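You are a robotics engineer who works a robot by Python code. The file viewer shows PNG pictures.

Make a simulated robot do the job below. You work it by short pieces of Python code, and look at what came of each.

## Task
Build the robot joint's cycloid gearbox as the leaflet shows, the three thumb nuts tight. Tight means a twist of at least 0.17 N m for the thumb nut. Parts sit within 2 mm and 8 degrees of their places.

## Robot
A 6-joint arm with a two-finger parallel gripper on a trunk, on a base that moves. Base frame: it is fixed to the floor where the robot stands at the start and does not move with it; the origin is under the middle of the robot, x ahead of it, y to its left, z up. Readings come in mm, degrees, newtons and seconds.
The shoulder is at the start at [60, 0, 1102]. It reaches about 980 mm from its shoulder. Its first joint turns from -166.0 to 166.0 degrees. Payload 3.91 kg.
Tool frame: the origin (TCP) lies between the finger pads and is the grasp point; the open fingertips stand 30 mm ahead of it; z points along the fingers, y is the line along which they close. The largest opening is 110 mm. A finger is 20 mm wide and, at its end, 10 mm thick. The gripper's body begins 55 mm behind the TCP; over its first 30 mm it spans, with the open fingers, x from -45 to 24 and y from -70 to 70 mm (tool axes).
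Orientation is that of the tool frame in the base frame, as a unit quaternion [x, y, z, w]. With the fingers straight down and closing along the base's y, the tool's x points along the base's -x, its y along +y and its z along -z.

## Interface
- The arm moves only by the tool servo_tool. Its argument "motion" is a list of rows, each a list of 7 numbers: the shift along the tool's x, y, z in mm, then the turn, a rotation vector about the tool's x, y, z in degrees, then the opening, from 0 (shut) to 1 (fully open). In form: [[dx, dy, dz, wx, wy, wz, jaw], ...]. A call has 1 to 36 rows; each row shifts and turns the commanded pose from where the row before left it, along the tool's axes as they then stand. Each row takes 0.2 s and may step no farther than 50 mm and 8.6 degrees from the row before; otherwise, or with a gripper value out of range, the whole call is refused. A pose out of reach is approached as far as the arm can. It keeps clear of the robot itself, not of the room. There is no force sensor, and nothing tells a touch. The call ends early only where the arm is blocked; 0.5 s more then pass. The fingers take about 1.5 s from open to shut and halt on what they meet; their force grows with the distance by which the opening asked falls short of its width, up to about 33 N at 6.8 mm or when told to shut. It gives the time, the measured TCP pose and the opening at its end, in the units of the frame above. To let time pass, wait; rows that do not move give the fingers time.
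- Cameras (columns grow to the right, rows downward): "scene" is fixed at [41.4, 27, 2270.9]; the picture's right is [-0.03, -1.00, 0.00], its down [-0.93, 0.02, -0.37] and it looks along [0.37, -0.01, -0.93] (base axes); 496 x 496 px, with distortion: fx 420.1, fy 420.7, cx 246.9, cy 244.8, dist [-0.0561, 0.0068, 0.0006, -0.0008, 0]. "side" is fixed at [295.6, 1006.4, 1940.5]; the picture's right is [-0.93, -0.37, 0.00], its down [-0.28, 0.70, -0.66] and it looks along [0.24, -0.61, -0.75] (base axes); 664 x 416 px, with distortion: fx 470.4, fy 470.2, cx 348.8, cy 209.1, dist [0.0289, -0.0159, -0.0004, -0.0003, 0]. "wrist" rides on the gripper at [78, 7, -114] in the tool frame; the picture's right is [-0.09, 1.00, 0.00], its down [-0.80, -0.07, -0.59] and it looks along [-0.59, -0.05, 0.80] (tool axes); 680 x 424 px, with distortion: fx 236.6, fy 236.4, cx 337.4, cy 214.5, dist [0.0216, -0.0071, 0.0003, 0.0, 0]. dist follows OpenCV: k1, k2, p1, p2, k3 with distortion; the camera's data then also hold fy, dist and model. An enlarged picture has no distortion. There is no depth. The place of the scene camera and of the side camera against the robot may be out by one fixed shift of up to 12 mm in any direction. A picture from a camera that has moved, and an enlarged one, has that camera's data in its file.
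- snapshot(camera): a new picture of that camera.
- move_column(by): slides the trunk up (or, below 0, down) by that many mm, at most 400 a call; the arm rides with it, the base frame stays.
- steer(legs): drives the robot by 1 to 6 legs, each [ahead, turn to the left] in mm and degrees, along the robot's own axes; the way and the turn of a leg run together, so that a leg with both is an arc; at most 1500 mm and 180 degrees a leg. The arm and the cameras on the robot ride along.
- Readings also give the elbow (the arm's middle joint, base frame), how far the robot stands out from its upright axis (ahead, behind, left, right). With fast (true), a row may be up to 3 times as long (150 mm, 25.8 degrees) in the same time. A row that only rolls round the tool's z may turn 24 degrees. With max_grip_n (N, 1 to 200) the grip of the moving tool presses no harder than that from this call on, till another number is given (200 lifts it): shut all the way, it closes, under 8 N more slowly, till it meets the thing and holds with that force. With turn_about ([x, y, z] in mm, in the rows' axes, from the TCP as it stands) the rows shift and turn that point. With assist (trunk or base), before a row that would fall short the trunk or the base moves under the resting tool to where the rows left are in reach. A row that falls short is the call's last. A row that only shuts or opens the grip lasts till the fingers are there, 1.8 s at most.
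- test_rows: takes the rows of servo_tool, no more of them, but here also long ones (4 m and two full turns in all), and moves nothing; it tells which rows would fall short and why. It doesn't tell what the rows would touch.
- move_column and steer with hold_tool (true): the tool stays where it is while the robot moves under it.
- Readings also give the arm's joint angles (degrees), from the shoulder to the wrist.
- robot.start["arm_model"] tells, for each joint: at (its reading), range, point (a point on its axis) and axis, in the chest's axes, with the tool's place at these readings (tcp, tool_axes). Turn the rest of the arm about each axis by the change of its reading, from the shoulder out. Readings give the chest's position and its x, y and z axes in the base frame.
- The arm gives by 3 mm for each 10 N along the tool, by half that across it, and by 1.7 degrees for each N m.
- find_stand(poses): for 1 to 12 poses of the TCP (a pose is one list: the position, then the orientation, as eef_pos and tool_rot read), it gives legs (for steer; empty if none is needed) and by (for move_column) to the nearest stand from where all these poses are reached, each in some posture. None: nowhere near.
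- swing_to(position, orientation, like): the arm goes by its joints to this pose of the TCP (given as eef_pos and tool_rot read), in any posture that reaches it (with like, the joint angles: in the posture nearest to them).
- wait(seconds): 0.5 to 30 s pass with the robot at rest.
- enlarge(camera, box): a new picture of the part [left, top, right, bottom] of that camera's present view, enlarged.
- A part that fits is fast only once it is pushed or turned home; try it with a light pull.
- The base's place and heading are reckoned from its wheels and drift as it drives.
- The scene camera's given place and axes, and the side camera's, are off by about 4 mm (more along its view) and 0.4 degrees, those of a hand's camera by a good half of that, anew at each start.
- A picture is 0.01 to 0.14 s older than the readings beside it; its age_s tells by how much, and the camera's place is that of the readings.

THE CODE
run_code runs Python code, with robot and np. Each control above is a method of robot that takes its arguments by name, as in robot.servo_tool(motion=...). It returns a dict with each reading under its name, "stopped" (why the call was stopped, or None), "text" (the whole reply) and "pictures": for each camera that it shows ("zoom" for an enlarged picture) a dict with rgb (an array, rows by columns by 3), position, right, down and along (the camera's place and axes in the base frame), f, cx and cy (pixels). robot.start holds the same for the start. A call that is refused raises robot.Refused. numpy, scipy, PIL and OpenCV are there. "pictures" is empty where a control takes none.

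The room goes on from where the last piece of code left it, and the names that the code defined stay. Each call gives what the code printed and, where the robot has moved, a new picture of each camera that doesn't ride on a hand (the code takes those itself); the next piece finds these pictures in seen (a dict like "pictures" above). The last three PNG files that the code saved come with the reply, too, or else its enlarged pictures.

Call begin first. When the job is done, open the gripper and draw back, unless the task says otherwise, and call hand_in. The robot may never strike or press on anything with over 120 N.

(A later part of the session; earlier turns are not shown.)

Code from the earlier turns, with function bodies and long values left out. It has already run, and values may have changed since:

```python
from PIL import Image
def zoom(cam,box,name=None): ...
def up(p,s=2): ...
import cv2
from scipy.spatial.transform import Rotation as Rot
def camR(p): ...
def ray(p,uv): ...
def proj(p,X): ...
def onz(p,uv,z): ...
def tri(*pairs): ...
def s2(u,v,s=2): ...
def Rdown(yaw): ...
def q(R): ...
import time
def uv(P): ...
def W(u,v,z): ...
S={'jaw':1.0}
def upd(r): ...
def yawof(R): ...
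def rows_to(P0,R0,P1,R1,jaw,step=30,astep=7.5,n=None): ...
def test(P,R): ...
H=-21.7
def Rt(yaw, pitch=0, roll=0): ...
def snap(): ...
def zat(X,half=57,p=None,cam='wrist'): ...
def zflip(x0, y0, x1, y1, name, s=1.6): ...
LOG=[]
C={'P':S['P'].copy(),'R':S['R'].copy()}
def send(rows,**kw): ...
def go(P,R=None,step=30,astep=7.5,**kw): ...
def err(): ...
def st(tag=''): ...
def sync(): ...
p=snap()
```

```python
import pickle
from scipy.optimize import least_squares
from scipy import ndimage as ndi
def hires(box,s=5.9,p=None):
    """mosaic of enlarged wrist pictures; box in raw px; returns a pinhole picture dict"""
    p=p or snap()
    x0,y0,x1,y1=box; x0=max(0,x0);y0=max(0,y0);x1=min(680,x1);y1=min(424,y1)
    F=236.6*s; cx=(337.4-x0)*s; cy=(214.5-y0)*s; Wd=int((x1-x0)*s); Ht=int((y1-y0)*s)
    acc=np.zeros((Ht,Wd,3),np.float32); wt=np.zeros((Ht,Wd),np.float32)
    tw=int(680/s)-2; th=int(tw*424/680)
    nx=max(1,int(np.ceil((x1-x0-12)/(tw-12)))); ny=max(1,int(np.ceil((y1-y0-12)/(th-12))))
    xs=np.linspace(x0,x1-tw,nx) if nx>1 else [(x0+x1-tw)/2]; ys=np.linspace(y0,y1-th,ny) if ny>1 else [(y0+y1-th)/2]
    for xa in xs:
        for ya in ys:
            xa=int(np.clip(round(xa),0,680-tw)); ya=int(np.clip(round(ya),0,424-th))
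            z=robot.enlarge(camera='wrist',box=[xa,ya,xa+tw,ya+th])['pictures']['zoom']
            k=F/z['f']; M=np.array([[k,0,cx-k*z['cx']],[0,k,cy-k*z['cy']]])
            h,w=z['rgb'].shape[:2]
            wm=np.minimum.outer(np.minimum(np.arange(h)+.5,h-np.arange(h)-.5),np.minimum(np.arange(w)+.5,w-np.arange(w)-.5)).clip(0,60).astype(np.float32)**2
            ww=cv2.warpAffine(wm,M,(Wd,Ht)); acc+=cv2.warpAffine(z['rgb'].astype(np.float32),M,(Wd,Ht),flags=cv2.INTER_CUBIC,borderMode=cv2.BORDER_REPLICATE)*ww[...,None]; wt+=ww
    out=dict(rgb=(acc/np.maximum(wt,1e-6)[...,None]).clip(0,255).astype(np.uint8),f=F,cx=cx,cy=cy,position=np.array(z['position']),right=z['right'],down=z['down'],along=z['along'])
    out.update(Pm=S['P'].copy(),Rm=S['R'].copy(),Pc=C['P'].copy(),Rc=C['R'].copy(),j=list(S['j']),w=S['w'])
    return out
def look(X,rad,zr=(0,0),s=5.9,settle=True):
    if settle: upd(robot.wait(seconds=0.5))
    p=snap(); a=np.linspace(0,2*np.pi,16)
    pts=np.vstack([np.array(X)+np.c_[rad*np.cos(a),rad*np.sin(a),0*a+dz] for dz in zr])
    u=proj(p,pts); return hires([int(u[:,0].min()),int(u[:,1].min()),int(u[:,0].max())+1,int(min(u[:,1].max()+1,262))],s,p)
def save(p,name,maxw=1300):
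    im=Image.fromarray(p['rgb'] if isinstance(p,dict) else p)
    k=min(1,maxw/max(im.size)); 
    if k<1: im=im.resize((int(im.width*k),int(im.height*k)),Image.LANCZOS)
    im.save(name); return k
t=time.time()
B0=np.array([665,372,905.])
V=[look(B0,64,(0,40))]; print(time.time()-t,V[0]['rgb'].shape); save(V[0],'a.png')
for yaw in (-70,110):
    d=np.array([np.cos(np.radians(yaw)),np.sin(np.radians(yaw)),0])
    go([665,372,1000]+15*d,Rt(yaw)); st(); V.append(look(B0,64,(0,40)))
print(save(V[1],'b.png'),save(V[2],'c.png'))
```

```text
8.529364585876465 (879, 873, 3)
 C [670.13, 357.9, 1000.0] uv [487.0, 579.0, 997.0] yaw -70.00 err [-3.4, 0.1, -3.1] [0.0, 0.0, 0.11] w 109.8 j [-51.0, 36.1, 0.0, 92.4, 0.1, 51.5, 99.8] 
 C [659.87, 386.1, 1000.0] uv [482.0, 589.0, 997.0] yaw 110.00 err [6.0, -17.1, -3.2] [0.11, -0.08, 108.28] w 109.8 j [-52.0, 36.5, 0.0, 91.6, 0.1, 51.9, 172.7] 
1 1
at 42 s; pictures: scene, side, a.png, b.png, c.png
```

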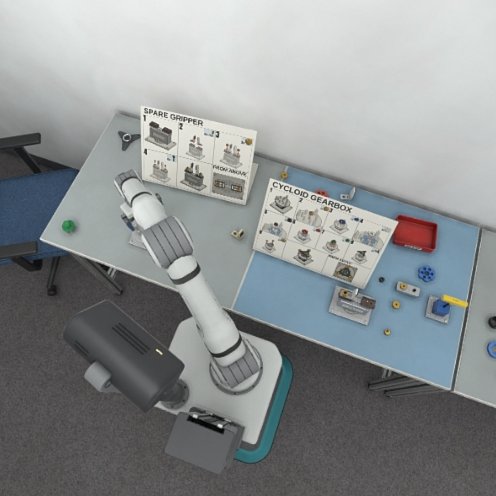

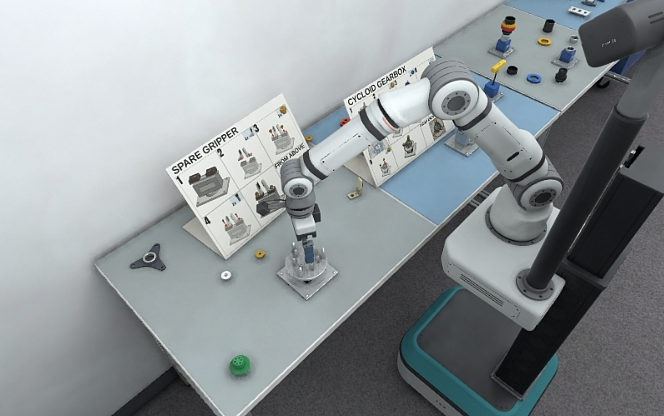

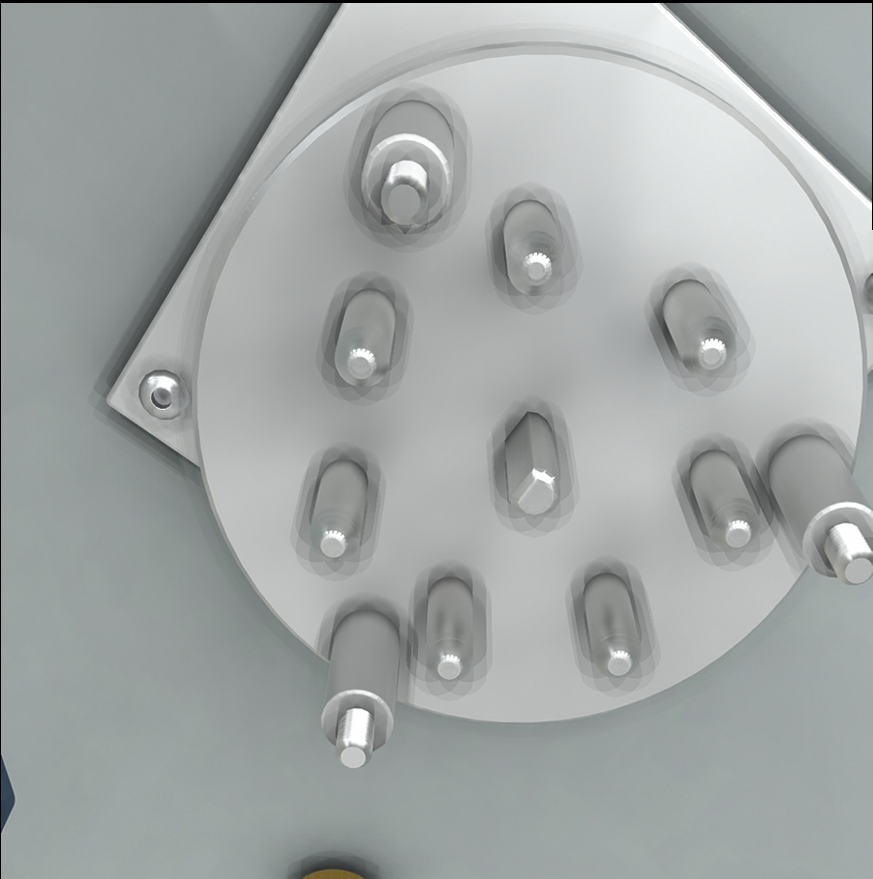

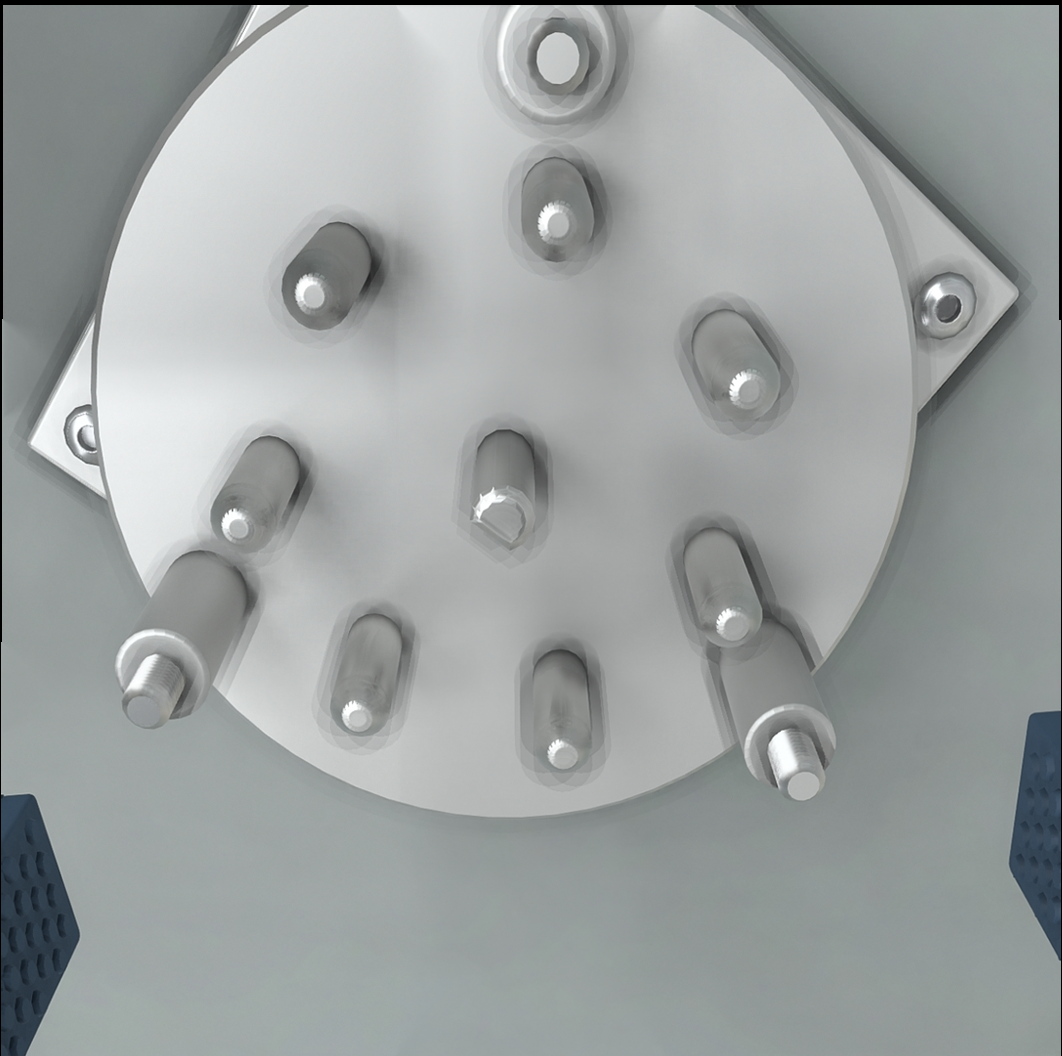

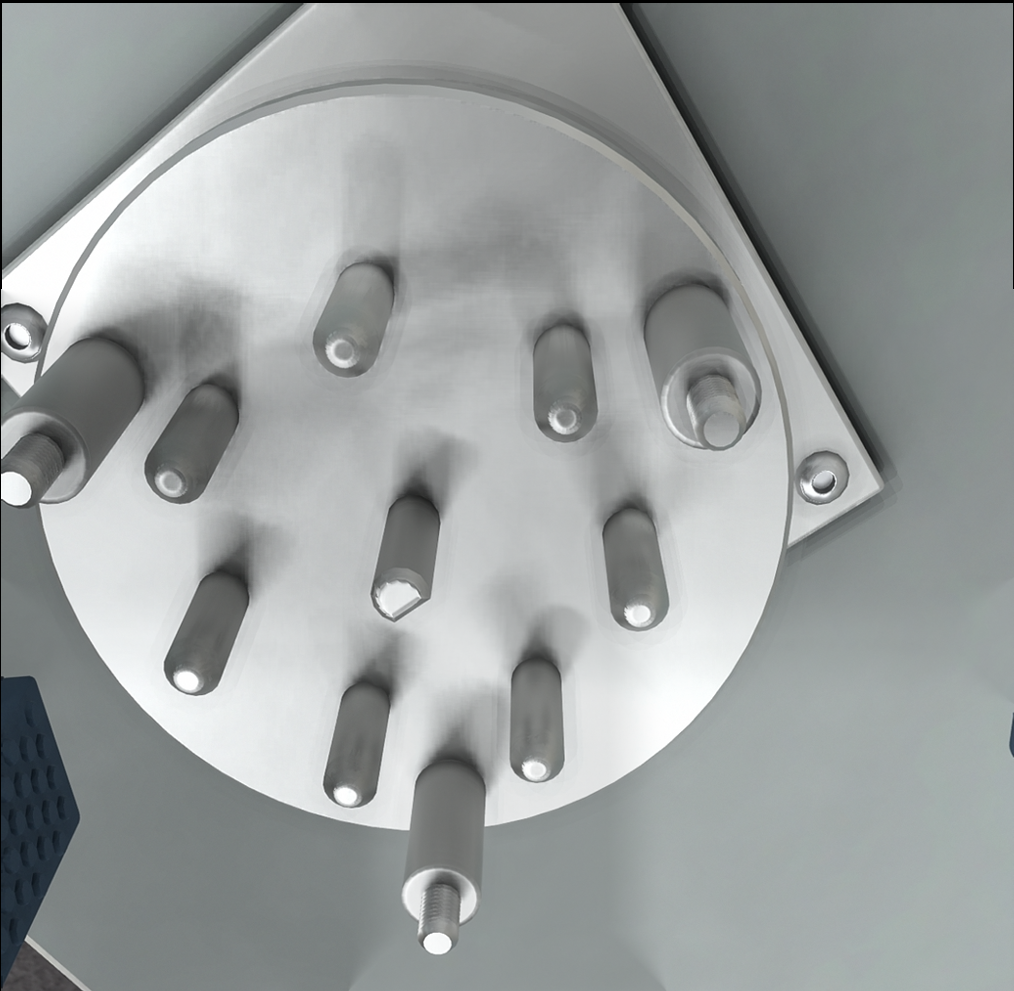

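```python
print(LOG[-1][4]); 
r=send([[0,0,0,0,0,0,1]]); print(r['text']); sync()
def send(rows,**kw):
    for i in range(0,len(rows),36):
        ch=rows[i:i+36]
        r=upd(robot.servo_tool(motion=ch,**kw))
        for w in ch:
            C['P']=C['P']+C['R']@np.array(w[:3]); C['R']=C['R']@Rot.from_rotvec(w[3:6],degrees=True).as_matrix()
        S['jaw']=ch[-1][6]
        LOG.append((C['P'].copy(),C['R'].copy(),S['P'].copy(),S['R'].copy(),list(S['j'])))
        e,a=err(); first=r['text'].split('time:')[0].strip()
        if first: print('MSG:',first)
        if r['stopped'] or np.linalg.norm(e)>14 or np.linalg.norm(a)>4:
            print('PROBLEM',r['stopped'],e,a,r['text']); sync(); raise RuntimeError('move fell short')
    return r
def rows_to(P0,R0,P1,R1,jaw,step=30,astep=7.5,n=None):
    P1=np.array(P1,float)
    y0,y1=yawof(R0),yawof(R1)
    T0=Rdown(y0).T@R0; T1=Rdown(y1).T@R1
    sh=np.array(S['r']['chest position'])+60*np.array(S['r']['chest axes'][0])
    az=lambda P: np.degrees(np.arctan2(P[1]-sh[1],P[0]-sh[0]))
    wrap=lambda a:(a+180)%360-180
    j0=wrap(az(P0)-y0); j1=wrap(az(P1)-y1)
    dy=wrap(az(P1)-az(P0))-(j1-j0)
    dv=Rot.from_matrix(T0.T@T1).as_rotvec()
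    if n is None: n=max(1,int(np.ceil(max(np.linalg.norm(P1-P0)/step,(abs(dy)+np.degrees(np.linalg.norm(dv)))/astep)-1e-9)))
    rows=[];R=R0
    for i in range(1,n+1):
        Rn=Rdown(y0+dy*i/n)@T0@Rot.from_rotvec(dv*i/n).as_matrix()
        rows.append([*(R.T@(P1-P0)/n).tolist(),*Rot.from_matrix(R.T@Rn).as_rotvec(degrees=True).tolist(),float(jaw)]); R=Rn
    return rows
def dirv(a): return np.array([np.cos(np.radians(a)),np.sin(np.radians(a)),0])
for yaw in (110,170):
    go([665,372,1000]+5*dirv(yaw),Rt(yaw)); st(); V.append(look(B0,66,(-5,45)))
print(save(V[3],'b.png'),save(V[4],'c.png'))
```

```text
[-52.0, 36.5, 0.0, 91.6, 0.1, 51.9, 172.7]
time: 42.0
eef_pos: [666.0, 368.9, 996.8]
tool_rot: [0.944, 0.329, 0.0, -0.001]
width: 109.8
joint angles: [-52.0, 36.5, 0.0, 91.6, 0.1, 51.9, 172.5]
elbow: [393.7, 206.0, 1400.2]
joints allow a turn about the tool's z of: [0.0, -340.0]
trunk travel left (down, up): [-528.0, 82.0]
robot x, y, heading: [112.9, 87.3, -21.1]
stands out: [488.0, 260.0, 549.0, 263.0]
chest position: [110.2, 90.6, 1102.1]
chest axes: [[0.9336, -0.3582, -0.0001], [0.3582, 0.9336, -0.0001], [0.0001, 0.0, 1.0]]
 C [663.29, 376.7, 1000.0] uv [475.0, 594.0, 1000.0] yaw 110.00 err [-2.4, 0.0, 0.4] [0.44, -0.17, -0.05] w 109.8 j [-52.9, 36.3, 0.0, 91.5, 0.3, 51.9, -78.2] 
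 C [660.08, 372.87, 1000.0] uv [474.0, 589.0, 1000.0] yaw 170.00 err [-1.6, -1.3, -0.2] [0.1, -0.12, 0.02] w 109.8 j [-52.6, 35.8, 0.0, 92.5, 0.2, 51.5, -138.5] 
1 1
at 52 s; pictures: scene, side, b.png, c.png
```

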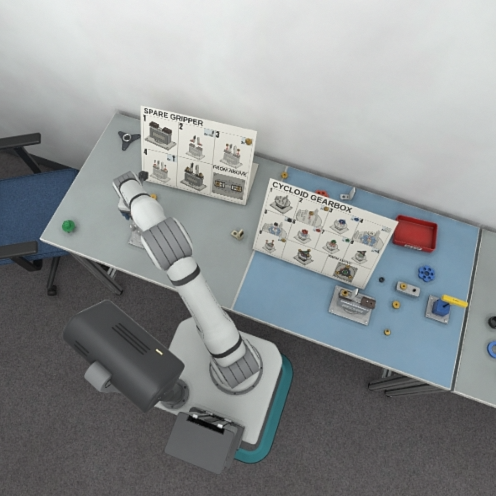

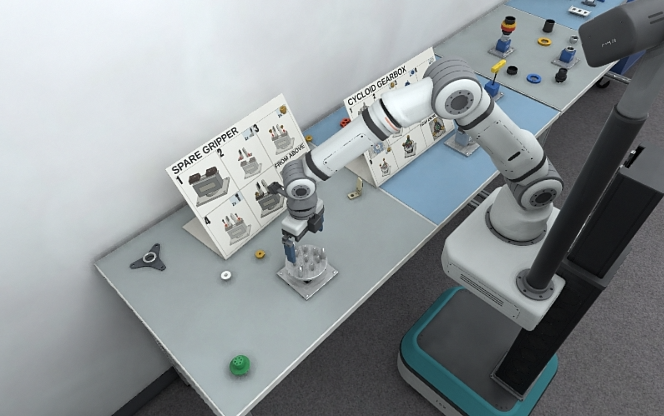

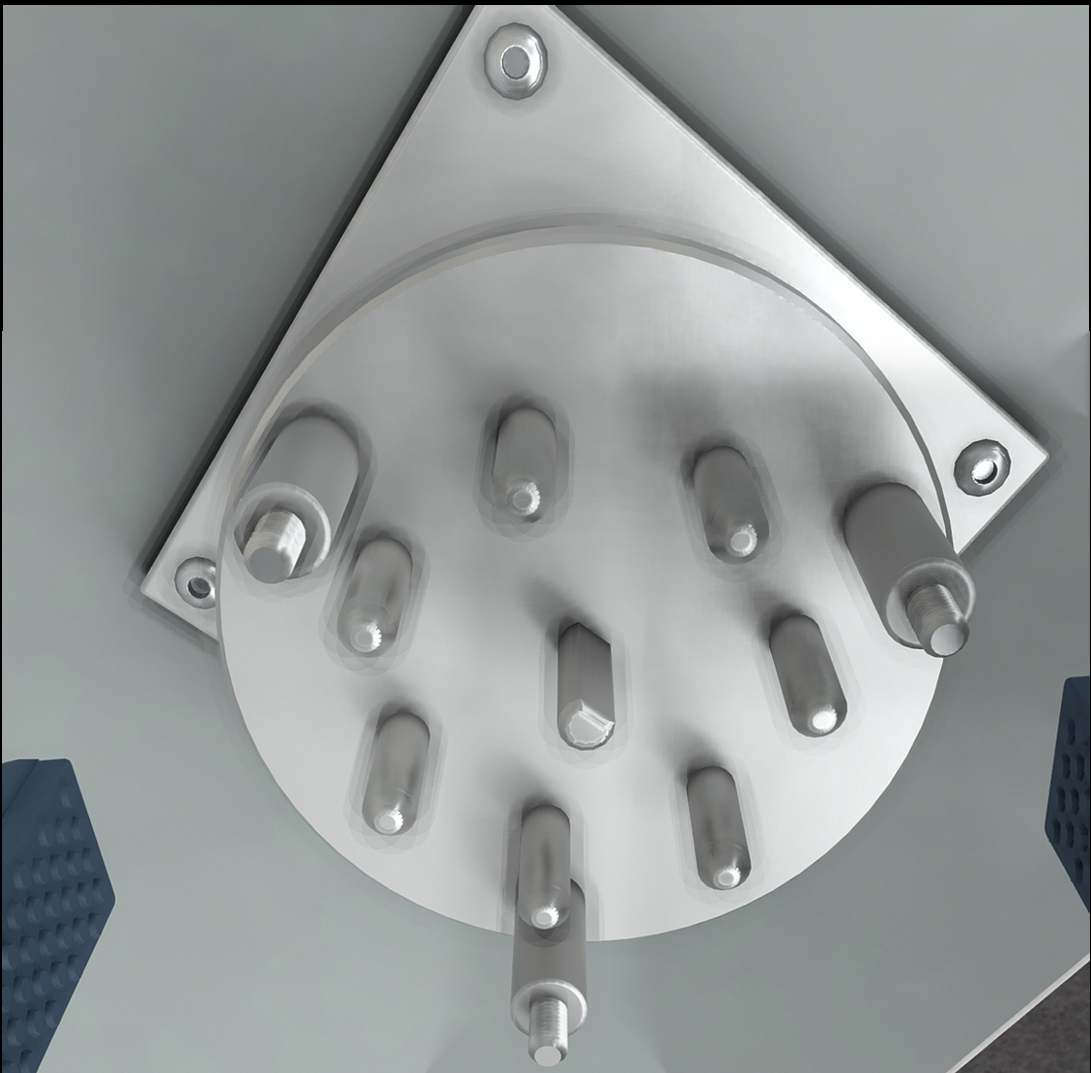

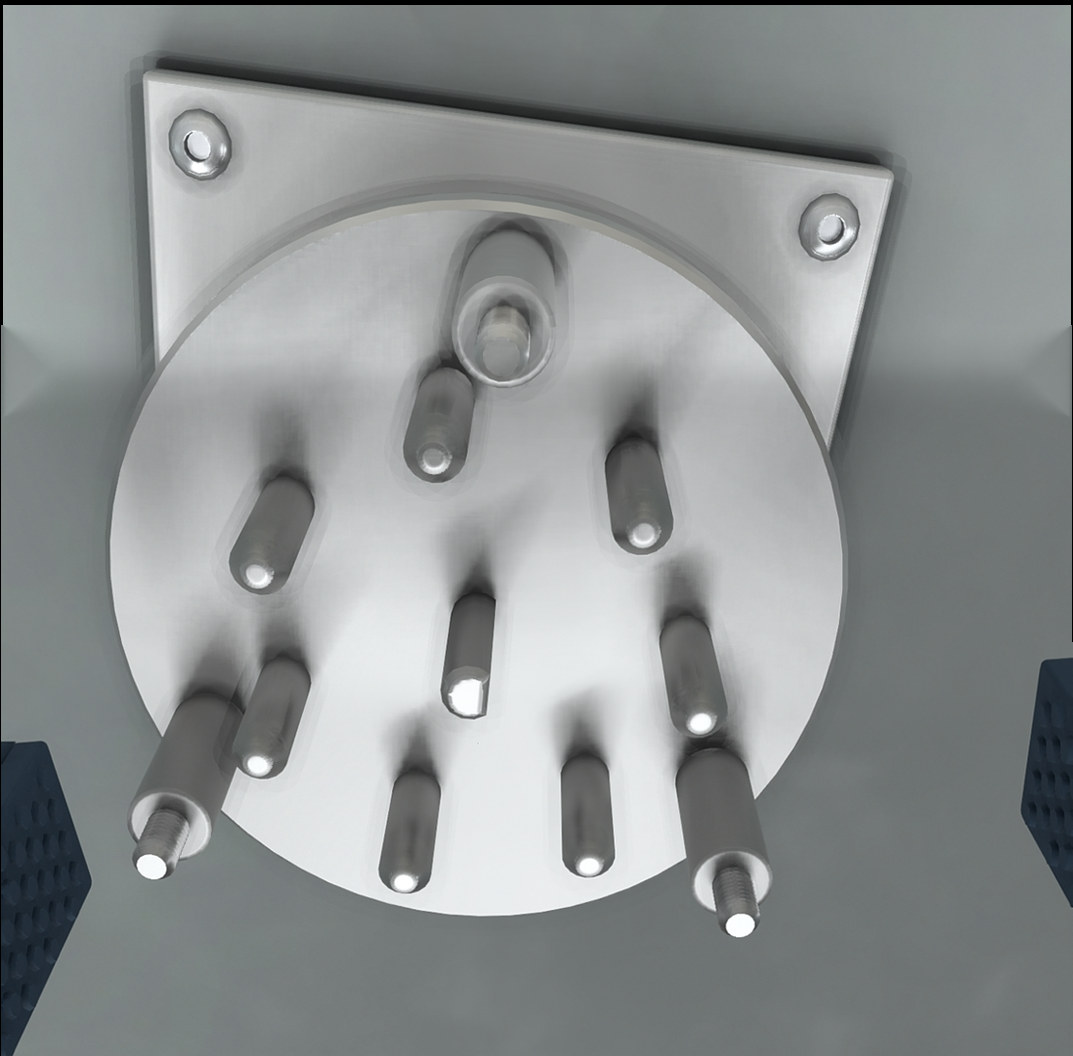

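```python
clk=[
 dict(pin=[(536.5,267),(712,353),(737.5,534),(619.5,663),(449,667),(333,544),(361,363)],stud=[(403,202),(858,568),(353,756)],scr=[(162,397)]),
 dict(pin=[(554,223),(745,390),(732,626),(563,755),(356.5,717),(235,526),(311,293)],stud=[(558,58),(803,786),(144,710)],scr=[(947,307)]),
 dict(pin=[(342,351),(563,419),(639,615),(535,770),(346,795),(186,681),(169,482)],stud=[(720,431),(437,943),(15,491)],scr=[(823,480),(17,335)]),
 dict(pin=[(522,498),(742,541),(823,720),(729,877),(545,917),(389,821),(367,637)],stud=[(267,563),(948,639),(547,1056)],scr=[(515,62),(984,468),(199,587)]),
 dict(pin=[(434,459),(644,534),(701,722),(589,866),(404,882),(258,764),(258,575)],stud=[(502,353),(740,925),(151,866)],scr=[(198,146),(831,228)]),
]
def Rz(a): return Rot.from_euler('z',a,degrees=True).as_matrix()
def model(m):
    Rp,Rs,hs,sc,hsc=m
    a=np.radians(np.arange(7)*360/7); b=np.radians([90,210,330])
    return dict(pin=np.c_[Rp*np.cos(a),Rp*np.sin(a),0*a],stud=np.c_[Rs*np.cos(b),Rs*np.sin(b),0*b+hs],scr=np.array([[sc,sc,hsc],[-sc,sc,hsc],[-sc,-sc,hsc],[sc,-sc,hsc]]))
def pin_proj(p,Rc,Pc,X):
    c=(X-Pc)@Rc; return np.c_[p['f']*c[:,0]/c[:,2]+p['cx'],p['f']*c[:,1]/c[:,2]+p['cy']]
def orth(R): u,s,vt=np.linalg.svd(R); return u@vt
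m0=[32,47,14,52,-80]; c0=np.array([662,372,927.]); a0=-111.7
obs=[]
for p,ck in zip(V,clk):
    M=model(m0); o=[]
    for k in ck:
        u=pin_proj(p,orth(camR(p)),p['position'],M[k]@Rz(a0).T+c0)
        for pt in ck[k]:
            d=np.linalg.norm(u-pt,axis=1); o.append((k,int(d.argmin()),pt,round(d.min())))
    print([(a,b,d) for a,b,c,d in o]); obs.append(o)
def res(x):
    M=model(x[:5]); c=x[5:8]; a=x[8]; out=[]
    for i,(p,o) in enumerate(zip(V,obs)):
        d=x[9+6*i:15+6*i]
        Rc=Rot.from_rotvec(d[3:],degrees=True).as_matrix()@orth(camR(p)); Pc=p['position']+d[:3]
        X=np.array([M[k][j] for k,j,_,_ in o])@Rz(a).T+c
        w=np.array([0.5 if k=='scr' else 1 for k,_,_,_ in o])[:,None]
        out+=list(((pin_proj(p,Rc,Pc,X)-np.array([t[2] for t in o]))*w).ravel())+list(d[:3]/2)+list(d[3:]/0.4)
    return np.array(out)
s=least_squares(res,np.r_[m0,c0,a0,np.zeros(30)])
np.set_printoptions(precision=2)
print(s.x[:9],np.sqrt(np.mean(s.fun**2)),abs(s.fun).max()); print(s.x[9:].reshape(-1,6))
BA=s.x
for i,p in enumerate(V):
    d=BA[9+6*i:15+6*i]; Rc=Rot.from_rotvec(d[3:],degrees=True).as_matrix()@orth(camR(p)); Pc=p['position']+d[:3]
    print('given cam in tool',p['Rm'].T@(p['position']-p['Pm']),'fit',p['Rm'].T@(Pc-p['Pm']),'fit/cmd',p['Rc'].T@(Pc-p['Pc']), Rot.from_matrix(p['Rm'].T@orth(camR(p))).as_rotvec(degrees=True),Rot.from_matrix(p['Rm'].T@Rc).as_rotvec(degrees=True))
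```

```text
[('pin', 5, 96), ('pin', 5, 111), ('pin', 4, 105), ('pin', 3, 96), ('pin', 3, 85), ('pin', 1, 87), ('pin', 0, 93), ('stud', 2, 107), ('stud', 1, 116), ('stud', 0, 87), ('scr', 0, 67)]
[('pin', 4, 106), ('pin', 3, 84), ('pin', 2, 55), ('pin', 1, 40), ('pin', 0, 48), ('pin', 6, 75), ('pin', 5, 101), ('stud', 1, 138), ('stud', 0, 44), ('stud', 2, 63), ('scr', 1, 68)]
[('pin', 3, 110), ('pin', 2, 96), ('pin', 1, 87), ('pin', 0, 89), ('pin', 6, 98), ('pin', 5, 111), ('pin', 4, 118), ('stud', 0, 91), ('stud', 2, 97), ('stud', 1, 135), ('scr', 0, 58), ('scr', 2, 85)]
[('pin', 1, 133), ('pin', 6, 83), ('pin', 5, 120), ('pin', 5, 116), ('pin', 4, 114), ('pin', 3, 118), ('pin', 3, 67), ('stud', 0, 142), ('stud', 2, 140), ('stud', 1, 117), ('scr', 0, 116), ('scr', 3, 93), ('scr', 1, 90)]
[('pin', 3, 101), ('pin', 1, 117), ('pin', 6, 74), ('pin', 6, 109), ('pin', 5, 110), ('pin', 4, 116), ('pin', 3, 122), ('stud', 0, 130), ('stud', 2, 113), ('stud', 1, 125), ('scr', 1, 95), ('scr', 0, 89)]
[  36.11   51.71   30.88   57.83  -85.14  654.31  391.03  900.74 -111.5 ] 35.18682290269575 137.65570454729976
[[ 12.   -10.47   9.61   3.36   6.38   1.15]
 [ -2.14   0.57  -6.12   3.89   0.98   0.12]
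 [ -4.98   8.08  -3.5    1.23  -3.76   0.39]
 [ -3.58  -1.29  -0.28  -0.04   0.15  -2.48]
 [ -1.3    3.12   0.28   1.03  -2.56  -0.44]]
given cam in tool [  77.44    7.27 -112.89] fit [  69.82   -6.73 -122.48] fit/cmd [  73.7    -3.37 -123.21] [-27.58 -30.09  91.63] [-27.83 -21.9   92.95]
given cam in tool [  78.44    7.77 -114.6 ] fit [  79.72    5.95 -108.48] fit/cmd [  81.19    2.55 -105.48] [-27.57 -30.02  91.51] [-24.64 -26.63  92.16]
given cam in tool [  77.52    5.95 -115.56] fit [  78.64   -3.46 -112.05] fit/cmd [  -9.67  -73.39 -108.8 ] [-27.59 -30.11  91.51] [-25.65 -26.12  92.16]
given cam in tool [  77.65    4.85 -112.39] fit [  77.67    8.66 -112.14] fit/cmd [  77.33   12.37 -112.42] [-27.68 -30.05  91.42] [-27.3  -30.71  93.84]
given cam in tool [  78.81    5.58 -114.7 ] fit [  76.97    2.74 -114.97] fit/cmd [  75.42    4.93 -114.98] [-27.53 -30.19  91.38] [-24.42 -29.69  91.68]
at 52 s; pictures: none, as the robot has not moved
```

```python
cen=tri(*[(p,np.mean(ck['pin'],axis=0)) for p,ck in zip(V,clk)]); print(cen); c0=cen[0]
obs=[]
for p,ck in zip(V,clk):
    M=model(m0); o=[]
    for k in ck:
        u=pin_proj(p,orth(camR(p)),p['position'],M[k]@Rz(a0).T+c0)
        for pt in ck[k]:
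            d=np.linalg.norm(u-pt,axis=1); o.append((k,int(d.argmin()),pt,round(d.min())))
    print([(a,b,d) for a,b,c,d in o]); obs.append(o)
s=least_squares(res,np.r_[m0,c0,a0,np.zeros(30)])
print(s.x[:9],np.sqrt(np.mean(s.fun**2)),abs(s.fun).max()); print(s.x[9:].reshape(-1,6))
BA=s.x
for i,p in enumerate(V):
    d=BA[9+6*i:15+6*i]; Rc=Rot.from_rotvec(d[3:],degrees=True).as_matrix()@orth(camR(p)); Pc=p['position']+d[:3]
    print('given cam in tool',p['Rm'].T@(p['position']-p['Pm']),'fit',p['Rm'].T@(Pc-p['Pm']),'fit/cmd',p['Rc'].T@(Pc-p['Pc']), Rot.from_matrix(p['Rm'].T@orth(camR(p))).as_rotvec(degrees=True),Rot.from_matrix(p['Rm'].T@Rc).as_rotvec(degrees=True))
```

```text
(array([656.76, 384.18, 936.12]), [1.57, 1.14, 0.69, 0.81, 0.92])
[('pin', 6, 15), ('pin', 5, 17), ('pin', 4, 17), ('pin', 3, 16), ('pin', 2, 14), ('pin', 1, 14), ('pin', 0, 14), ('stud', 2, 17), ('stud', 1, 18), ('stud', 0, 15), ('scr', 0, 14)]
[('pin', 4, 14), ('pin', 3, 18), ('pin', 2, 20), ('pin', 1, 19), ('pin', 0, 17), ('pin', 6, 12), ('pin', 5, 11), ('stud', 1, 20), ('stud', 0, 25), ('stud', 2, 17), ('scr', 1, 12)]
[('pin', 3, 14), ('pin', 2, 16), ('pin', 1, 19), ('pin', 0, 18), ('pin', 6, 17), ('pin', 5, 18), ('pin', 4, 15), ('stud', 0, 21), ('stud', 2, 20), ('stud', 1, 19), ('scr', 0, 9), ('scr', 2, 11)]
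[('pin', 1, 2), ('pin', 0, 7), ('pin', 6, 9), ('pin', 5, 9), ('pin', 4, 7), ('pin', 3, 6), ('pin', 2, 4), ('stud', 0, 6), ('stud', 2, 10), ('stud', 1, 10), ('scr', 0, 9), ('scr', 3, 3), ('scr', 1, 5)]
[('pin', 2, 10), ('pin', 1, 13), ('pin', 0, 15), ('pin', 6, 14), ('pin', 5, 13), ('pin', 4, 11), ('pin', 3, 10), ('stud', 0, 9), ('stud', 2, 17), ('stud', 1, 12), ('scr', 1, 10), ('scr', 0, 8)]
[  31.83   46.71   14.03   50.93  -79.54  657.43  383.65  940.55 -111.81] 0.8587738212452097 3.1051576192534185
[[ 0.14 -1.22  0.46 -0.16 -0.13 -0.05]
 [-0.71 -0.48 -0.42 -0.07 -0.02  0.05]
 [ 0.9   0.45 -0.68 -0.1   0.13 -0.03]
 [ 0.32  0.53  0.77 -0.03 -0.08 -0.08]
 [-0.64  0.73 -0.13  0.   -0.24 -0.05]]
given cam in tool [  77.44    7.27 -112.89] fit [  77.74    6.08 -113.34] fit/cmd [  81.68    9.38 -114.06] [-27.58 -30.09  91.63] [-27.47 -30.31  91.6 ]
given cam in tool [  78.44    7.77 -114.6 ] fit [  78.24    6.93 -114.18] fit/cmd [  79.72    3.53 -111.18] [-27.57 -30.02  91.51] [-27.64 -30.06  91.44]
given cam in tool [  77.52    5.95 -115.56] fit [  78.5     6.16 -114.88] fit/cmd [  -0.48  -76.29 -111.62] [-27.59 -30.11  91.51] [-27.72 -30.24  91.51]
given cam in tool [  77.65    4.85 -112.39] fit [  77.26    4.37 -113.16] fit/cmd [  76.95    8.07 -113.47] [-27.68 -30.05  91.42] [-27.57 -30.08  91.48]
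given cam in tool [  78.81    5.58 -114.7 ] fit [  78.05    4.98 -114.57] fit/cmd [  76.49    7.17 -114.57] [-27.53 -30.19  91.38] [-27.29 -30.06  91.45]
at 52 s; pictures: none, as the robot has not moved
```

```python
def campose(p): return orth(camR(p)),np.array(p['position'],float)
def setpose(p,Rc,Pc):
    q_=dict(p); q_['right'],q_['down'],q_['along']=Rc[:,0].copy(),Rc[:,1].copy(),Rc[:,2].copy(); q_['position']=np.array(Pc,float); return q_
def pp(p,X):
    Rc,Pc=camR(p),p['position']; c=(np.atleast_2d(X)-Pc)@Rc; return np.c_[p['f']*c[:,0]/c[:,2]+p['cx'],p['f']*c[:,1]/c[:,2]+p['cy']]
def circ(c,r,n=48,a0=0,a1=360):
    a=np.radians(np.linspace(a0,a1,n,endpoint=(a1-a0)%360!=0)); X=np.array(c,float)+np.c_[r*np.cos(a),r*np.sin(a),0*a]
    return np.c_[X,-np.sin(a),np.cos(a),0*a]
def seg(A,B,n=10):
    A=np.array(A,float);B=np.array(B,float); t=np.linspace(0,1,n)[:,None]; d=(B-A)/np.linalg.norm(B-A); return np.c_[A+t*(B-A),np.tile(d,(n,1))]
def xf(Cv,R,t): return np.c_[Cv[:,:3]@R.T+t,Cv[:,3:]@R.T]
def cylsides(c,r,z0,z1,eye,n=6):
    d=np.array(eye[:2])-np.array(c[:2]); L=np.linalg.norm(d); 
    a=np.arctan2(d[1],d[0]); b=np.arccos(min(r/L,0.99))
    return np.vstack([seg([c[0]+r*np.cos(a+s*b),c[1]+r*np.sin(a+s*b),z0],[c[0]+r*np.cos(a+s*b),c[1]+r*np.sin(a+s*b),z1],n) for s in(1,-1)])
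def prep(p,sig=1.0):
    if '_g' not in p: p['_g']=cv2.GaussianBlur(p['rgb'].astype(np.float32),(0,0),sig)
    return p['_g']
def findedges(p,Cv,k,thr=1.2,img=None):
    g=prep(p) if img is None else img
    u=pp(p,Cv[:,:3]); t=pp(p,Cv[:,:3]+0.05*Cv[:,3:])-u; t/=np.linalg.norm(t,axis=1)[:,None]+1e-12; n=np.c_[t[:,1],-t[:,0]]
    ss=np.arange(-k-1,k+1.01,0.5); prof=0
    for o in (-2,0,2):
        xy=(u+o*t)[:,None,:]+ss[None,:,None]*n[:,None,:]
        prof=prof+cv2.remap(g,xy[...,0].astype(np.float32),xy[...,1].astype(np.float32),cv2.INTER_LINEAR,borderMode=cv2.BORDER_REPLICATE)/3
    if prof.ndim==2: prof=prof[...,None]
    gr=np.sqrt(((prof[:,2:]-prof[:,:-2])**2).mean(axis=2)); s1=ss[1:-1]
    pk=(gr[:,1:-1]>=gr[:,:-2])&(gr[:,1:-1]>gr[:,2:])
    sc=np.where(pk,np.sqrt(gr[:,1:-1])*np.exp(-0.5*(s1[1:-1]/(0.8*k))**2),0); i=sc.argmax(1)+1; r_=np.arange(len(u))
    a,b,c=gr[r_,i-1],gr[r_,i],gr[r_,i+1]; off=s1[i]+0.25*np.clip((a-c)/(a-2*b+c-1e-9),-1,1)
    h,w=g.shape[:2]; ok=(b>thr)&(sc.max(1)>0)&(u[:,0]>k+8)&(u[:,0]<w-k-8)&(u[:,1]>k+8)&(u[:,1]<h-k-8)
    return u+off[:,None]*n,n,ok
def efit(views,fn,x0,ks=(12,8,5,3,3),prior=None,thr=1.2,mask=None,verbose=True,imgs=None):
    """fn(x,i)-> curves (N,6) in the frame of view i's pose"""
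    x=np.array(x0,float)
    for k in ks:
        T=[]
        for i,p in enumerate(views):
            Cv=fn(x,i); e,n,ok=findedges(p,Cv,k,thr,None if imgs is None else imgs[i])
            if mask is not None: ok&=mask(x,i,Cv)
            T.append((e,n,ok))
        def rs(y):
            o=[(((pp(p,fn(y,i)[:,:3])-T[i][0])*T[i][1]).sum(1))[T[i][2]] for i,p in enumerate(views)]
            if prior is not None: o.append(prior(y))
            return np.concatenate(o)
        s=least_squares(rs,x,loss='cauchy',f_scale=max(0.7,k/4)); x=s.x
    if verbose: print('  efit n',len(s.fun),'of',sum(len(t[2]) for t in T),'med|r| %.2f'%np.median(abs(s.fun)),'inl(<1px) %.2f'%np.mean(abs(s.fun)<1))
    efit.T=T; efit.s=s
    return x
def overlay(p,Cv,name=None,col=(255,0,0),crop=None,sc=1,extra=None):
    im=p['rgb'].copy(); u=pp(p,Cv[:,:3]); o=np.zeros(2)
    if crop is not None:
        x0,y0=np.maximum(u.min(0)-crop,0).astype(int); x1,y1=(u.max(0)+crop).astype(int); im=im[y0:y1,x0:x1].copy(); o=np.array([x0,y0])
    if sc=='auto': sc=1000/max(im.shape[:2])
    if sc!=1: im=cv2.resize(im,None,fx=sc,fy=sc,interpolation=cv2.INTER_CUBIC)
    for uu,cc in [(u,col)]+([(pp(p,extra[:,:3]),(0,255,255))] if extra is not None else []):
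        for a in ((uu-o+.5)*sc-.5): cv2.circle(im,(int(round(a[0]*16)),int(round(a[1]*16))),20,cc,-1,cv2.LINE_AA,4)
    if name: save(im,name)
    return im
def rect(p,c,half,res=0.1,ang=0):
    n=int(2*half/res); a=(np.arange(n)-(n-1)/2)*res; X,Y=np.meshgrid(a,-a)
    P=np.c_[X.ravel(),Y.ravel(),0*X.ravel()]@Rz(ang).T+np.array(c,float); u=pp(p,P).reshape(n,n,2).astype(np.float32)
    return cv2.remap(p['rgb'],u[...,0],u[...,1],cv2.INTER_CUBIC)
# views in base-local frame (origin: axis at pin-tip height), scaled so the pin circle is 32
k_=32/BA[0]; VL=[]
for i,p in enumerate(V):
    d=BA[9+6*i:15+6*i]; Rc=Rot.from_rotvec(d[3:],degrees=True).as_matrix()@orth(camR(p)); Pc=p['position']+d[:3]
    VL.append(setpose(p,Rz(-BA[8])@Rc,k_*Rz(-BA[8])@(Pc-BA[5:8])))
print(BA[:5]*k_)
PIN=model(BA[:5]*k_)['pin']; STUD=model(BA[:5]*k_)['stud']
def ang_to(c,eye): return np.degrees(np.arctan2(eye[1]-c[1],eye[0]-c[0]))
def f_pins(x,i):
    eye=VL[i]['position']; rp,zp,rt=x
    return np.vstack([np.vstack([circ([c[0],c[1],zp],rp,9,ang_to(c,eye)-70,ang_to(c,eye)+70),cylsides(c,rp,zp+2,-6,eye),circ(c,rt,12)]) for c in PIN])
xp=efit(VL,f_pins,[4,-30,1.5]); print('pin r, plate z, tip r',xp)
def f_stud(x,i):
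    eye=VL[i]['position']; rs_,zs,rt,r2=x
    return np.vstack([np.vstack([circ([c[0],c[1],xp[1]],rs_,9,ang_to(c,eye)-70,ang_to(c,eye)+70),circ([c[0],c[1],zs],rs_,24),circ(c,rt,12),cylsides(c,r2,zs+1,12,eye)]) for c in STUD])
xs=efit(VL,f_stud,[6,4,2,3]); print('stud',xs)
xr=efit(VL,lambda x,i:circ([0,0,x[1]],x[0],200),[56,xp[1]],ks=(25,12,6,3)); print('rim',xr)
overlay(VL[3],np.vstack([f_pins(xp,3),f_stud(xs,3),circ([0,0,xr[1]],xr[0],100)]),'a.png')
save(np.vstack([np.hstack([rect(VL[i],[0,0,z],8,0.06) for i in range(5)]) for z in (0,-2,xp[1])]),'b.png',1400)
```

```text
[ 32.    46.97  14.11  51.21 -79.97]
  efit n 1120 of 1155 med|r| 0.95 inl(<1px) 0.53
pin r, plate z, tip r [  3.95 -26.67   2.02]
  efit n 756 of 855 med|r| 1.13 inl(<1px) 0.44
stud [5.88 3.59 2.   2.91]
  efit n 884 of 1000 med|r| 0.95 inl(<1px) 0.52
rim [ 56.01 -29.28]
at 52 s; pictures: a.png, b.png
```

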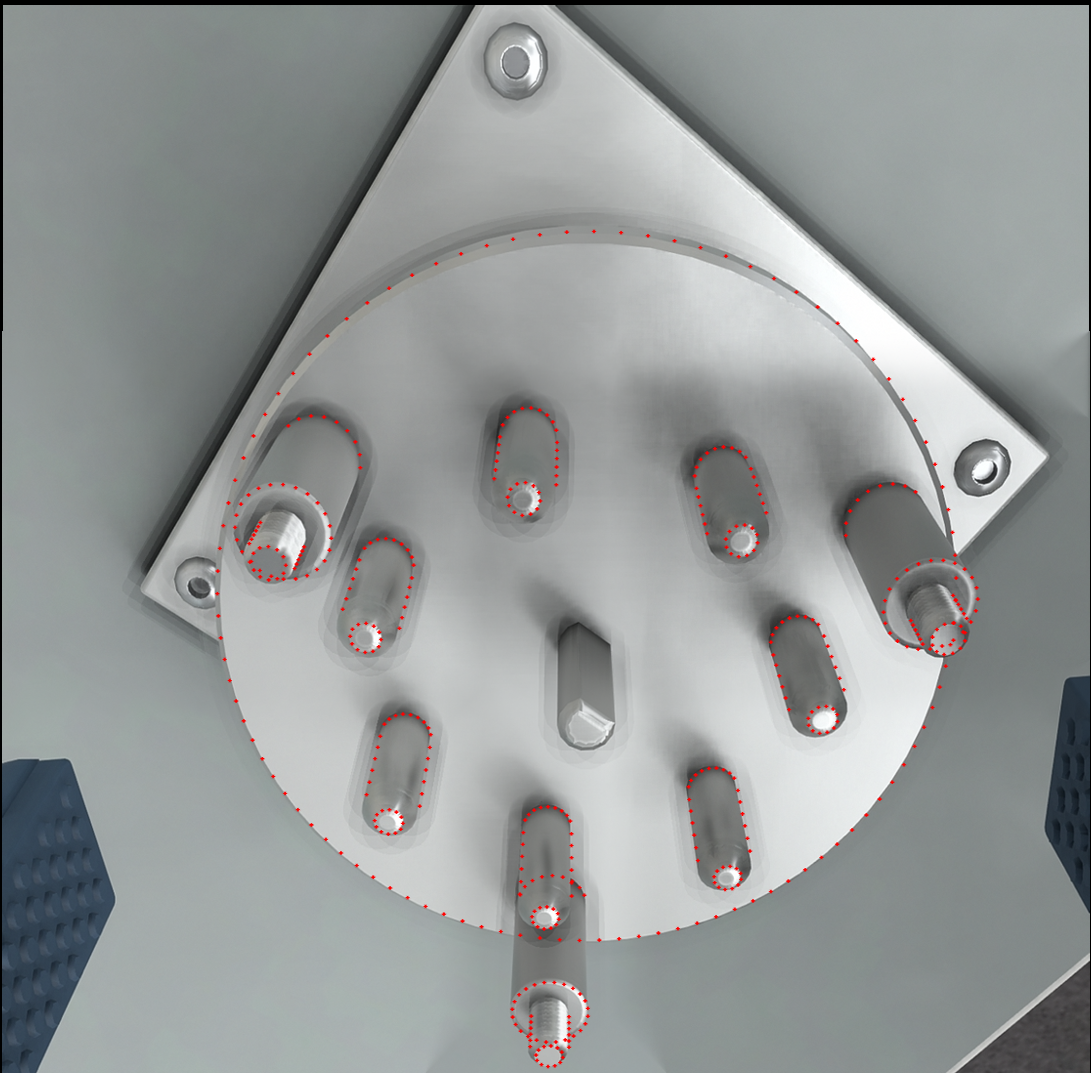

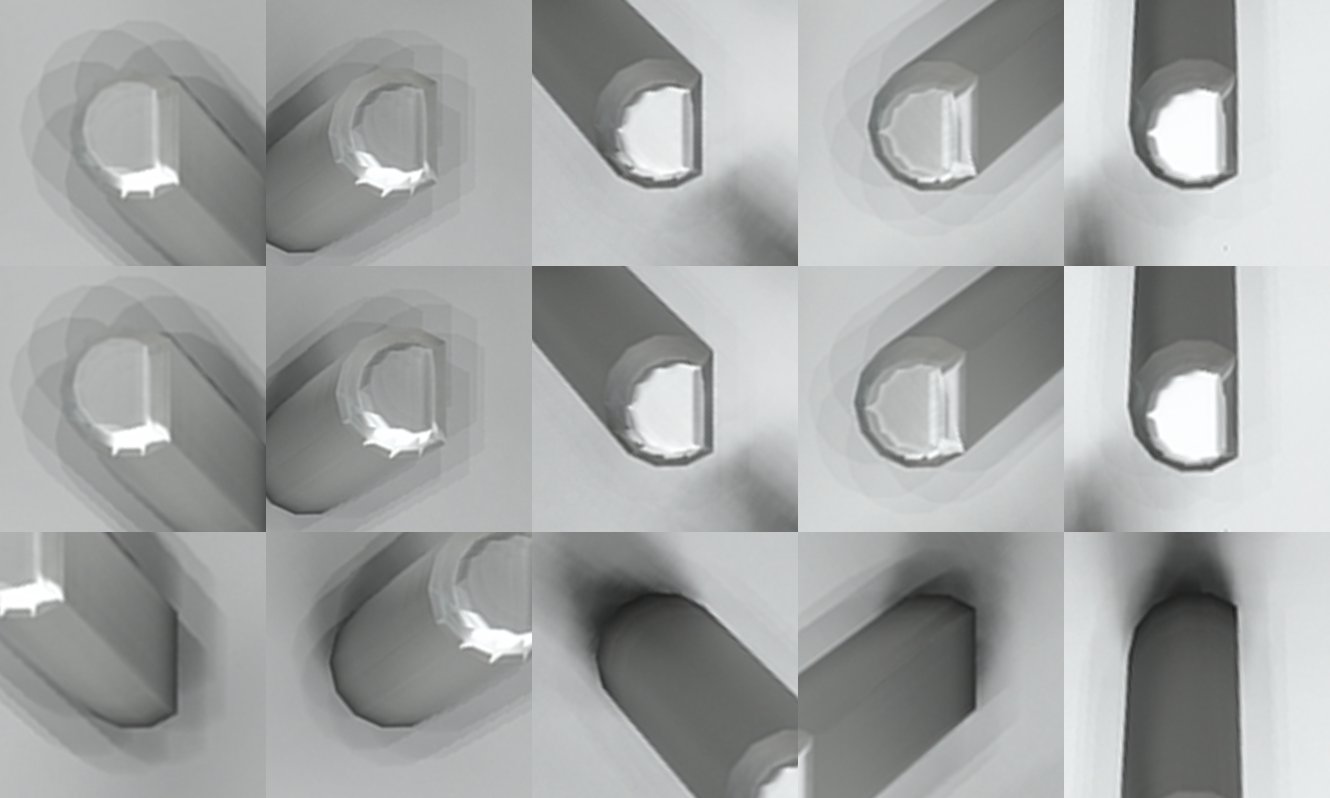

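```python
ZP=-26.7
SCR=model(BA[:5]*k_)['scr']
def basecurves(eye,level=0):
    L=[]
    for c in PIN:
        a=ang_to(c,eye)
        L+=[circ([c[0],c[1],ZP],3.95,7,a-70,a+70),cylsides(c,3.95,ZP+2,-6,eye,5),circ([c[0],c[1],-4.5],3.95,5,a+130,a+230)[:0]]
    for c in STUD:
        a=ang_to(c,eye)
        L+=[circ([c[0],c[1],ZP],5.9,9,a-70,a+70),cylsides(c,5.93,ZP+2,2,eye,8),circ([c[0],c[1],3.6],5.88,20),circ(c,2.0,10)]
    a=ang_to([0,0],eye)
    L.append(circ([0,0,-27.7],56.0,60,a+75,a+285))
    return np.vstack(L)
def visible_base(Cv,eye):
    """drop points hidden behind pins/posts"""
    X=Cv[:,:3]; ok=np.ones(len(X),bool); d=eye-X
    for c,r,zt in [(c,3.6,-1) for c in PIN]+[(c,5.5,3.3) for c in STUD]+[(c,2.6,13.5) for c in STUD]+[(np.zeros(3),3.6,-.5)]:
        tm=np.clip((zt-X[:,2])/d[:,2],0,1); t=np.clip(((c[:2]-X[:,:2])*d[:,:2]).sum(1)/(d[:,:2]**2).sum(1),0,tm)
        ok&=~((np.linalg.norm(X[:,:2]+t[:,None]*d[:,:2]-c[:2],axis=1)<r)&(tm>0))
    return ok
BW={'c':BA[5:8].copy(),'a':BA[8]}   # base in the world (readings' frame)
def greymask(p,grow=9):
    g=cv2.GaussianBlur(p['rgb'],(0,0),1.5).astype(int); mx=g.max(2); mn=g.min(2)
    bad=((mx-mn)>0.22*mx+4)|(mx<48)
    return cv2.dilate(bad.astype(np.uint8),np.ones((2*grow+1,2*grow+1),np.uint8))==0
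def edgescore(p,Cv,u):
    if '_gx' not in p:
        g=cv2.GaussianBlur(p['rgb'].astype(np.float32).mean(2),(0,0),1.6); p['_gx']=cv2.Sobel(g,cv2.CV_32F,1,0)/8; p['_gy']=cv2.Sobel(g,cv2.CV_32F,0,1)/8
    u0=pp(p,Cv[:,:3]); t=pp(p,Cv[:,:3]+0.05*Cv[:,3:])-u0; t/=np.linalg.norm(t,axis=1)[:,None]
    ux=u[...,0].astype(np.float32);uy=u[...,1].astype(np.float32)
    gx=cv2.remap(p['_gx'],ux,uy,cv2.INTER_LINEAR);gy=cv2.remap(p['_gy'],ux,uy,cv2.INTER_LINEAR)
    return np.sqrt(np.minimum(abs(gx*t[:,1]-gy*t[:,0]),12)).mean(-1)
def coarse(p,Cv,rad=5,step=0.25,dzs=(0,)):
    a=np.arange(-rad,rad+1e-6,step); best=None
    for dz in dzs:
        D=np.array([[x,y,dz] for x in a for y in a]); u=pp(p,(Cv[None,:,:3]+D[:,None,:]).reshape(-1,3)).reshape(len(D),-1,2)
        sc=edgescore(p,Cv,u); i=sc.argmax()
        if best is None or sc[i]>best[0]: best=(sc[i],D[i])
    return best[1]
def track(p,curves=basecurves,verbose=False,usemask=True,rad=5):
    """returns picture with its pose in the base-local frame"""
    Rb=Rz(BW['a']); Rc,Pc=campose(p); q0=setpose(p,Rb.T@Rc,Rb.T@(Pc-BW['c']))
    Cv=curves(q0['position']); Cv=Cv[visible_base(Cv,q0['position'])]
    d=coarse(q0,Cv,rad,0.3,(-3,-1.5,0,1.5,3)); q0=setpose(q0,camR(q0),q0['position']-d)
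    Cv=curves(q0['position']); Cv=Cv[visible_base(Cv,q0['position'])]
    if usemask:
        gm=greymask(p); u=pp(q0,Cv[:,:3]).round().astype(int); h,w=gm.shape
        ins=(u[:,0]>=0)&(u[:,0]<w)&(u[:,1]>=0)&(u[:,1]<h); Cv=Cv[ins]; u=u[ins]; Cv=Cv[gm[u[:,1],u[:,0]]]
    x=efit([q0],lambda x,i:xf(Cv,Rot.from_rotvec(x[3:],degrees=True).as_matrix(),x[:3]),np.zeros(6),ks=(6,4,3,2.5),prior=lambda y:np.r_[y[:3]*0.05,y[3:]*1.0],verbose=verbose)
    Rm=Rot.from_rotvec(x[3:],degrees=True).as_matrix()
    out=setpose(q0,Rm.T@camR(q0),Rm.T@(q0['position']-x[:3])); out['Cv']=Cv; out['q']=(len(efit.s.fun),round(float(np.median(abs(efit.s.fun))),2))
    return out
VT=[]
for p,pl in zip(V,VL):
    o=track(p,verbose=True); VT.append(o); print(o['position'],o['position']-pl['position'],Rot.from_matrix(camR(o)@camR(pl).T).as_rotvec(degrees=True))
overlay(VT[1],VT[1]['Cv'],'a.png')
RCT=Rot.from_matrix([p['Rm'].T@orth(camR(p)) for p in V]).mean().as_matrix(); PCT=np.array([78,7,-114.])
def toolpose(o):
    R=camR(o)@RCT.T; return o['position']-R@PCT,R
def lookb(rad=58): return look(BW['c']+[0,0,-5],rad,(-22,20))
def toloc(P): return Rz(BW['a']).T@(np.array(P)-BW['c'])
def tow(P): return Rz(BW['a'])@np.array(P,float)+BW['c']
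TR=[]
def meas(tag=''):
    o=track(lookb()); P,R=toolpose(o); TR.append(o)
    print(tag,'vis',P,'vis-cmd',P-toloc(C['P']),'vis-read',P-toloc(S['P']),'rot vis-cmd',Rot.from_matrix(R@(Rz(BW['a']).T@C['R']).T).as_rotvec(degrees=True),o['q']); return o
go(tow([0,0,65]),Rt(BW['a']+180)); meas('start')
for d in ([0.5,0,0],[0.5,0,0],[-0.5,0,0],[-0.5,0,0],[0,0.5,0],[0,0.5,0],[0,-1,0],[0,0,-5],[0,0,-5],[0,0,5],[0,0,5]):
    go(C['P']+Rz(BW['a'])@np.array(d)); meas(str(d))
```

```text
efit n 310 of 324 med|r| 0.43 inl(<1px) 0.83
[ 56.86 -56.56 204.85] [ 1.09 -0.47  0.22] [0.11 0.25 0.12]
  efit n 287 of 293 med|r| 0.42 inl(<1px) 0.79
[-43.34 -29.58 172.24] [-0.52 -0.27  0.67] [ 0.02 -0.18 -0.03]
  efit n 294 of 323 med|r| 0.37 inl(<1px) 0.80
[-55.31  58.54 172.07] [-0.62  0.32  0.06] [-0.2  -0.23 -0.02]
  efit n 297 of 321 med|r| 0.45 inl(<1px) 0.75
[ 68.72  54.65 173.68] [ 1.33  1.05 -0.19] [-0.35  0.4   0.08]
  efit n 284 of 309 med|r| 0.35 inl(<1px) 0.81
[  0.55  84.08 175.51] [0.15 0.83 0.53] [-0.31 -0.02 -0.04]
start vis [ 0.39  0.11 67.54] vis-cmd [0.39 0.11 2.54] vis-read [-0.35  1.57  0.48] rot vis-cmd [-0.03  0.51 -0.3 ] (314, 0.42)
[0.5, 0, 0] vis [ 1.44  0.6  68.35] vis-cmd [0.94 0.6  3.35] vis-read [1.63 1.58 1.59] rot vis-cmd [-0.05  0.56 -0.28] (316, 0.46)
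[0.5, 0, 0] vis [ 1.22  0.69 66.95] vis-cmd [0.22 0.69 1.95] vis-read [0.73 0.96 1.89] rot vis-cmd [-0.04  0.51 -0.29] (316, 0.44)
[-0.5, 0, 0] vis [ 1.04  0.87 67.55] vis-cmd [0.54 0.87 2.55] vis-read [1.71 1.5  0.99] rot vis-cmd [-0.03  0.52 -0.28] (318, 0.46)
[-0.5, 0, 0] vis [ 1.07  0.88 67.5 ] vis-cmd [1.07 0.88 2.5 ] vis-read [1.73 1.5  1.05] rot vis-cmd [-0.05  0.51 -0.28] (319, 0.47)
[0, 0.5, 0] vis [ 0.66  1.91 68.32] vis-cmd [0.66 1.41 3.32] vis-read [-0.57  1.89  0.86] rot vis-cmd [-0.03  0.52 -0.26] (319, 0.48)
[0, 0.5, 0] vis [ 1.53  2.39 68.07] vis-cmd [1.53 1.39 3.07] vis-read [0.73 1.57 1.12] rot vis-cmd [-0.08  0.51 -0.26] (311, 0.47)
[0, -1, 0] vis [ 0.62  0.64 67.64] vis-cmd [0.62 0.64 2.64] vis-read [0.23 2.02 2.79] rot vis-cmd [-0.05  0.54 -0.28] (314, 0.47)
[0, 0, -5] vis [ 1.72  0.63 62.5 ] vis-cmd [1.72 0.63 2.5 ] vis-read [-0.44  1.31  1.34] rot vis-cmd [-0.06  0.52 -0.28] (316, 0.43)
[0, 0, -5] vis [ 1.57 -0.02 57.71] vis-cmd [ 1.57 -0.02  2.71] vis-read [-0.15  0.63  1.76] rot vis-cmd [-0.03  0.51 -0.28] (316, 0.46)
[0, 0, 5] vis [ 1.46  0.21 63.79] vis-cmd [1.46 0.21 3.79] vis-read [0.19 1.35 1.04] rot vis-cmd [-0.06  0.5  -0.27] (315, 0.45)
[0, 0, 5] vis [ 0.51 -0.06 68.25] vis-cmd [ 0.51 -0.06  3.25] vis-read [0.54 0.52 1.  ] rot vis-cmd [-0.02  0.55 -0.28] (315, 0.43)
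at 67 s; pictures: scene, side, a.png
```

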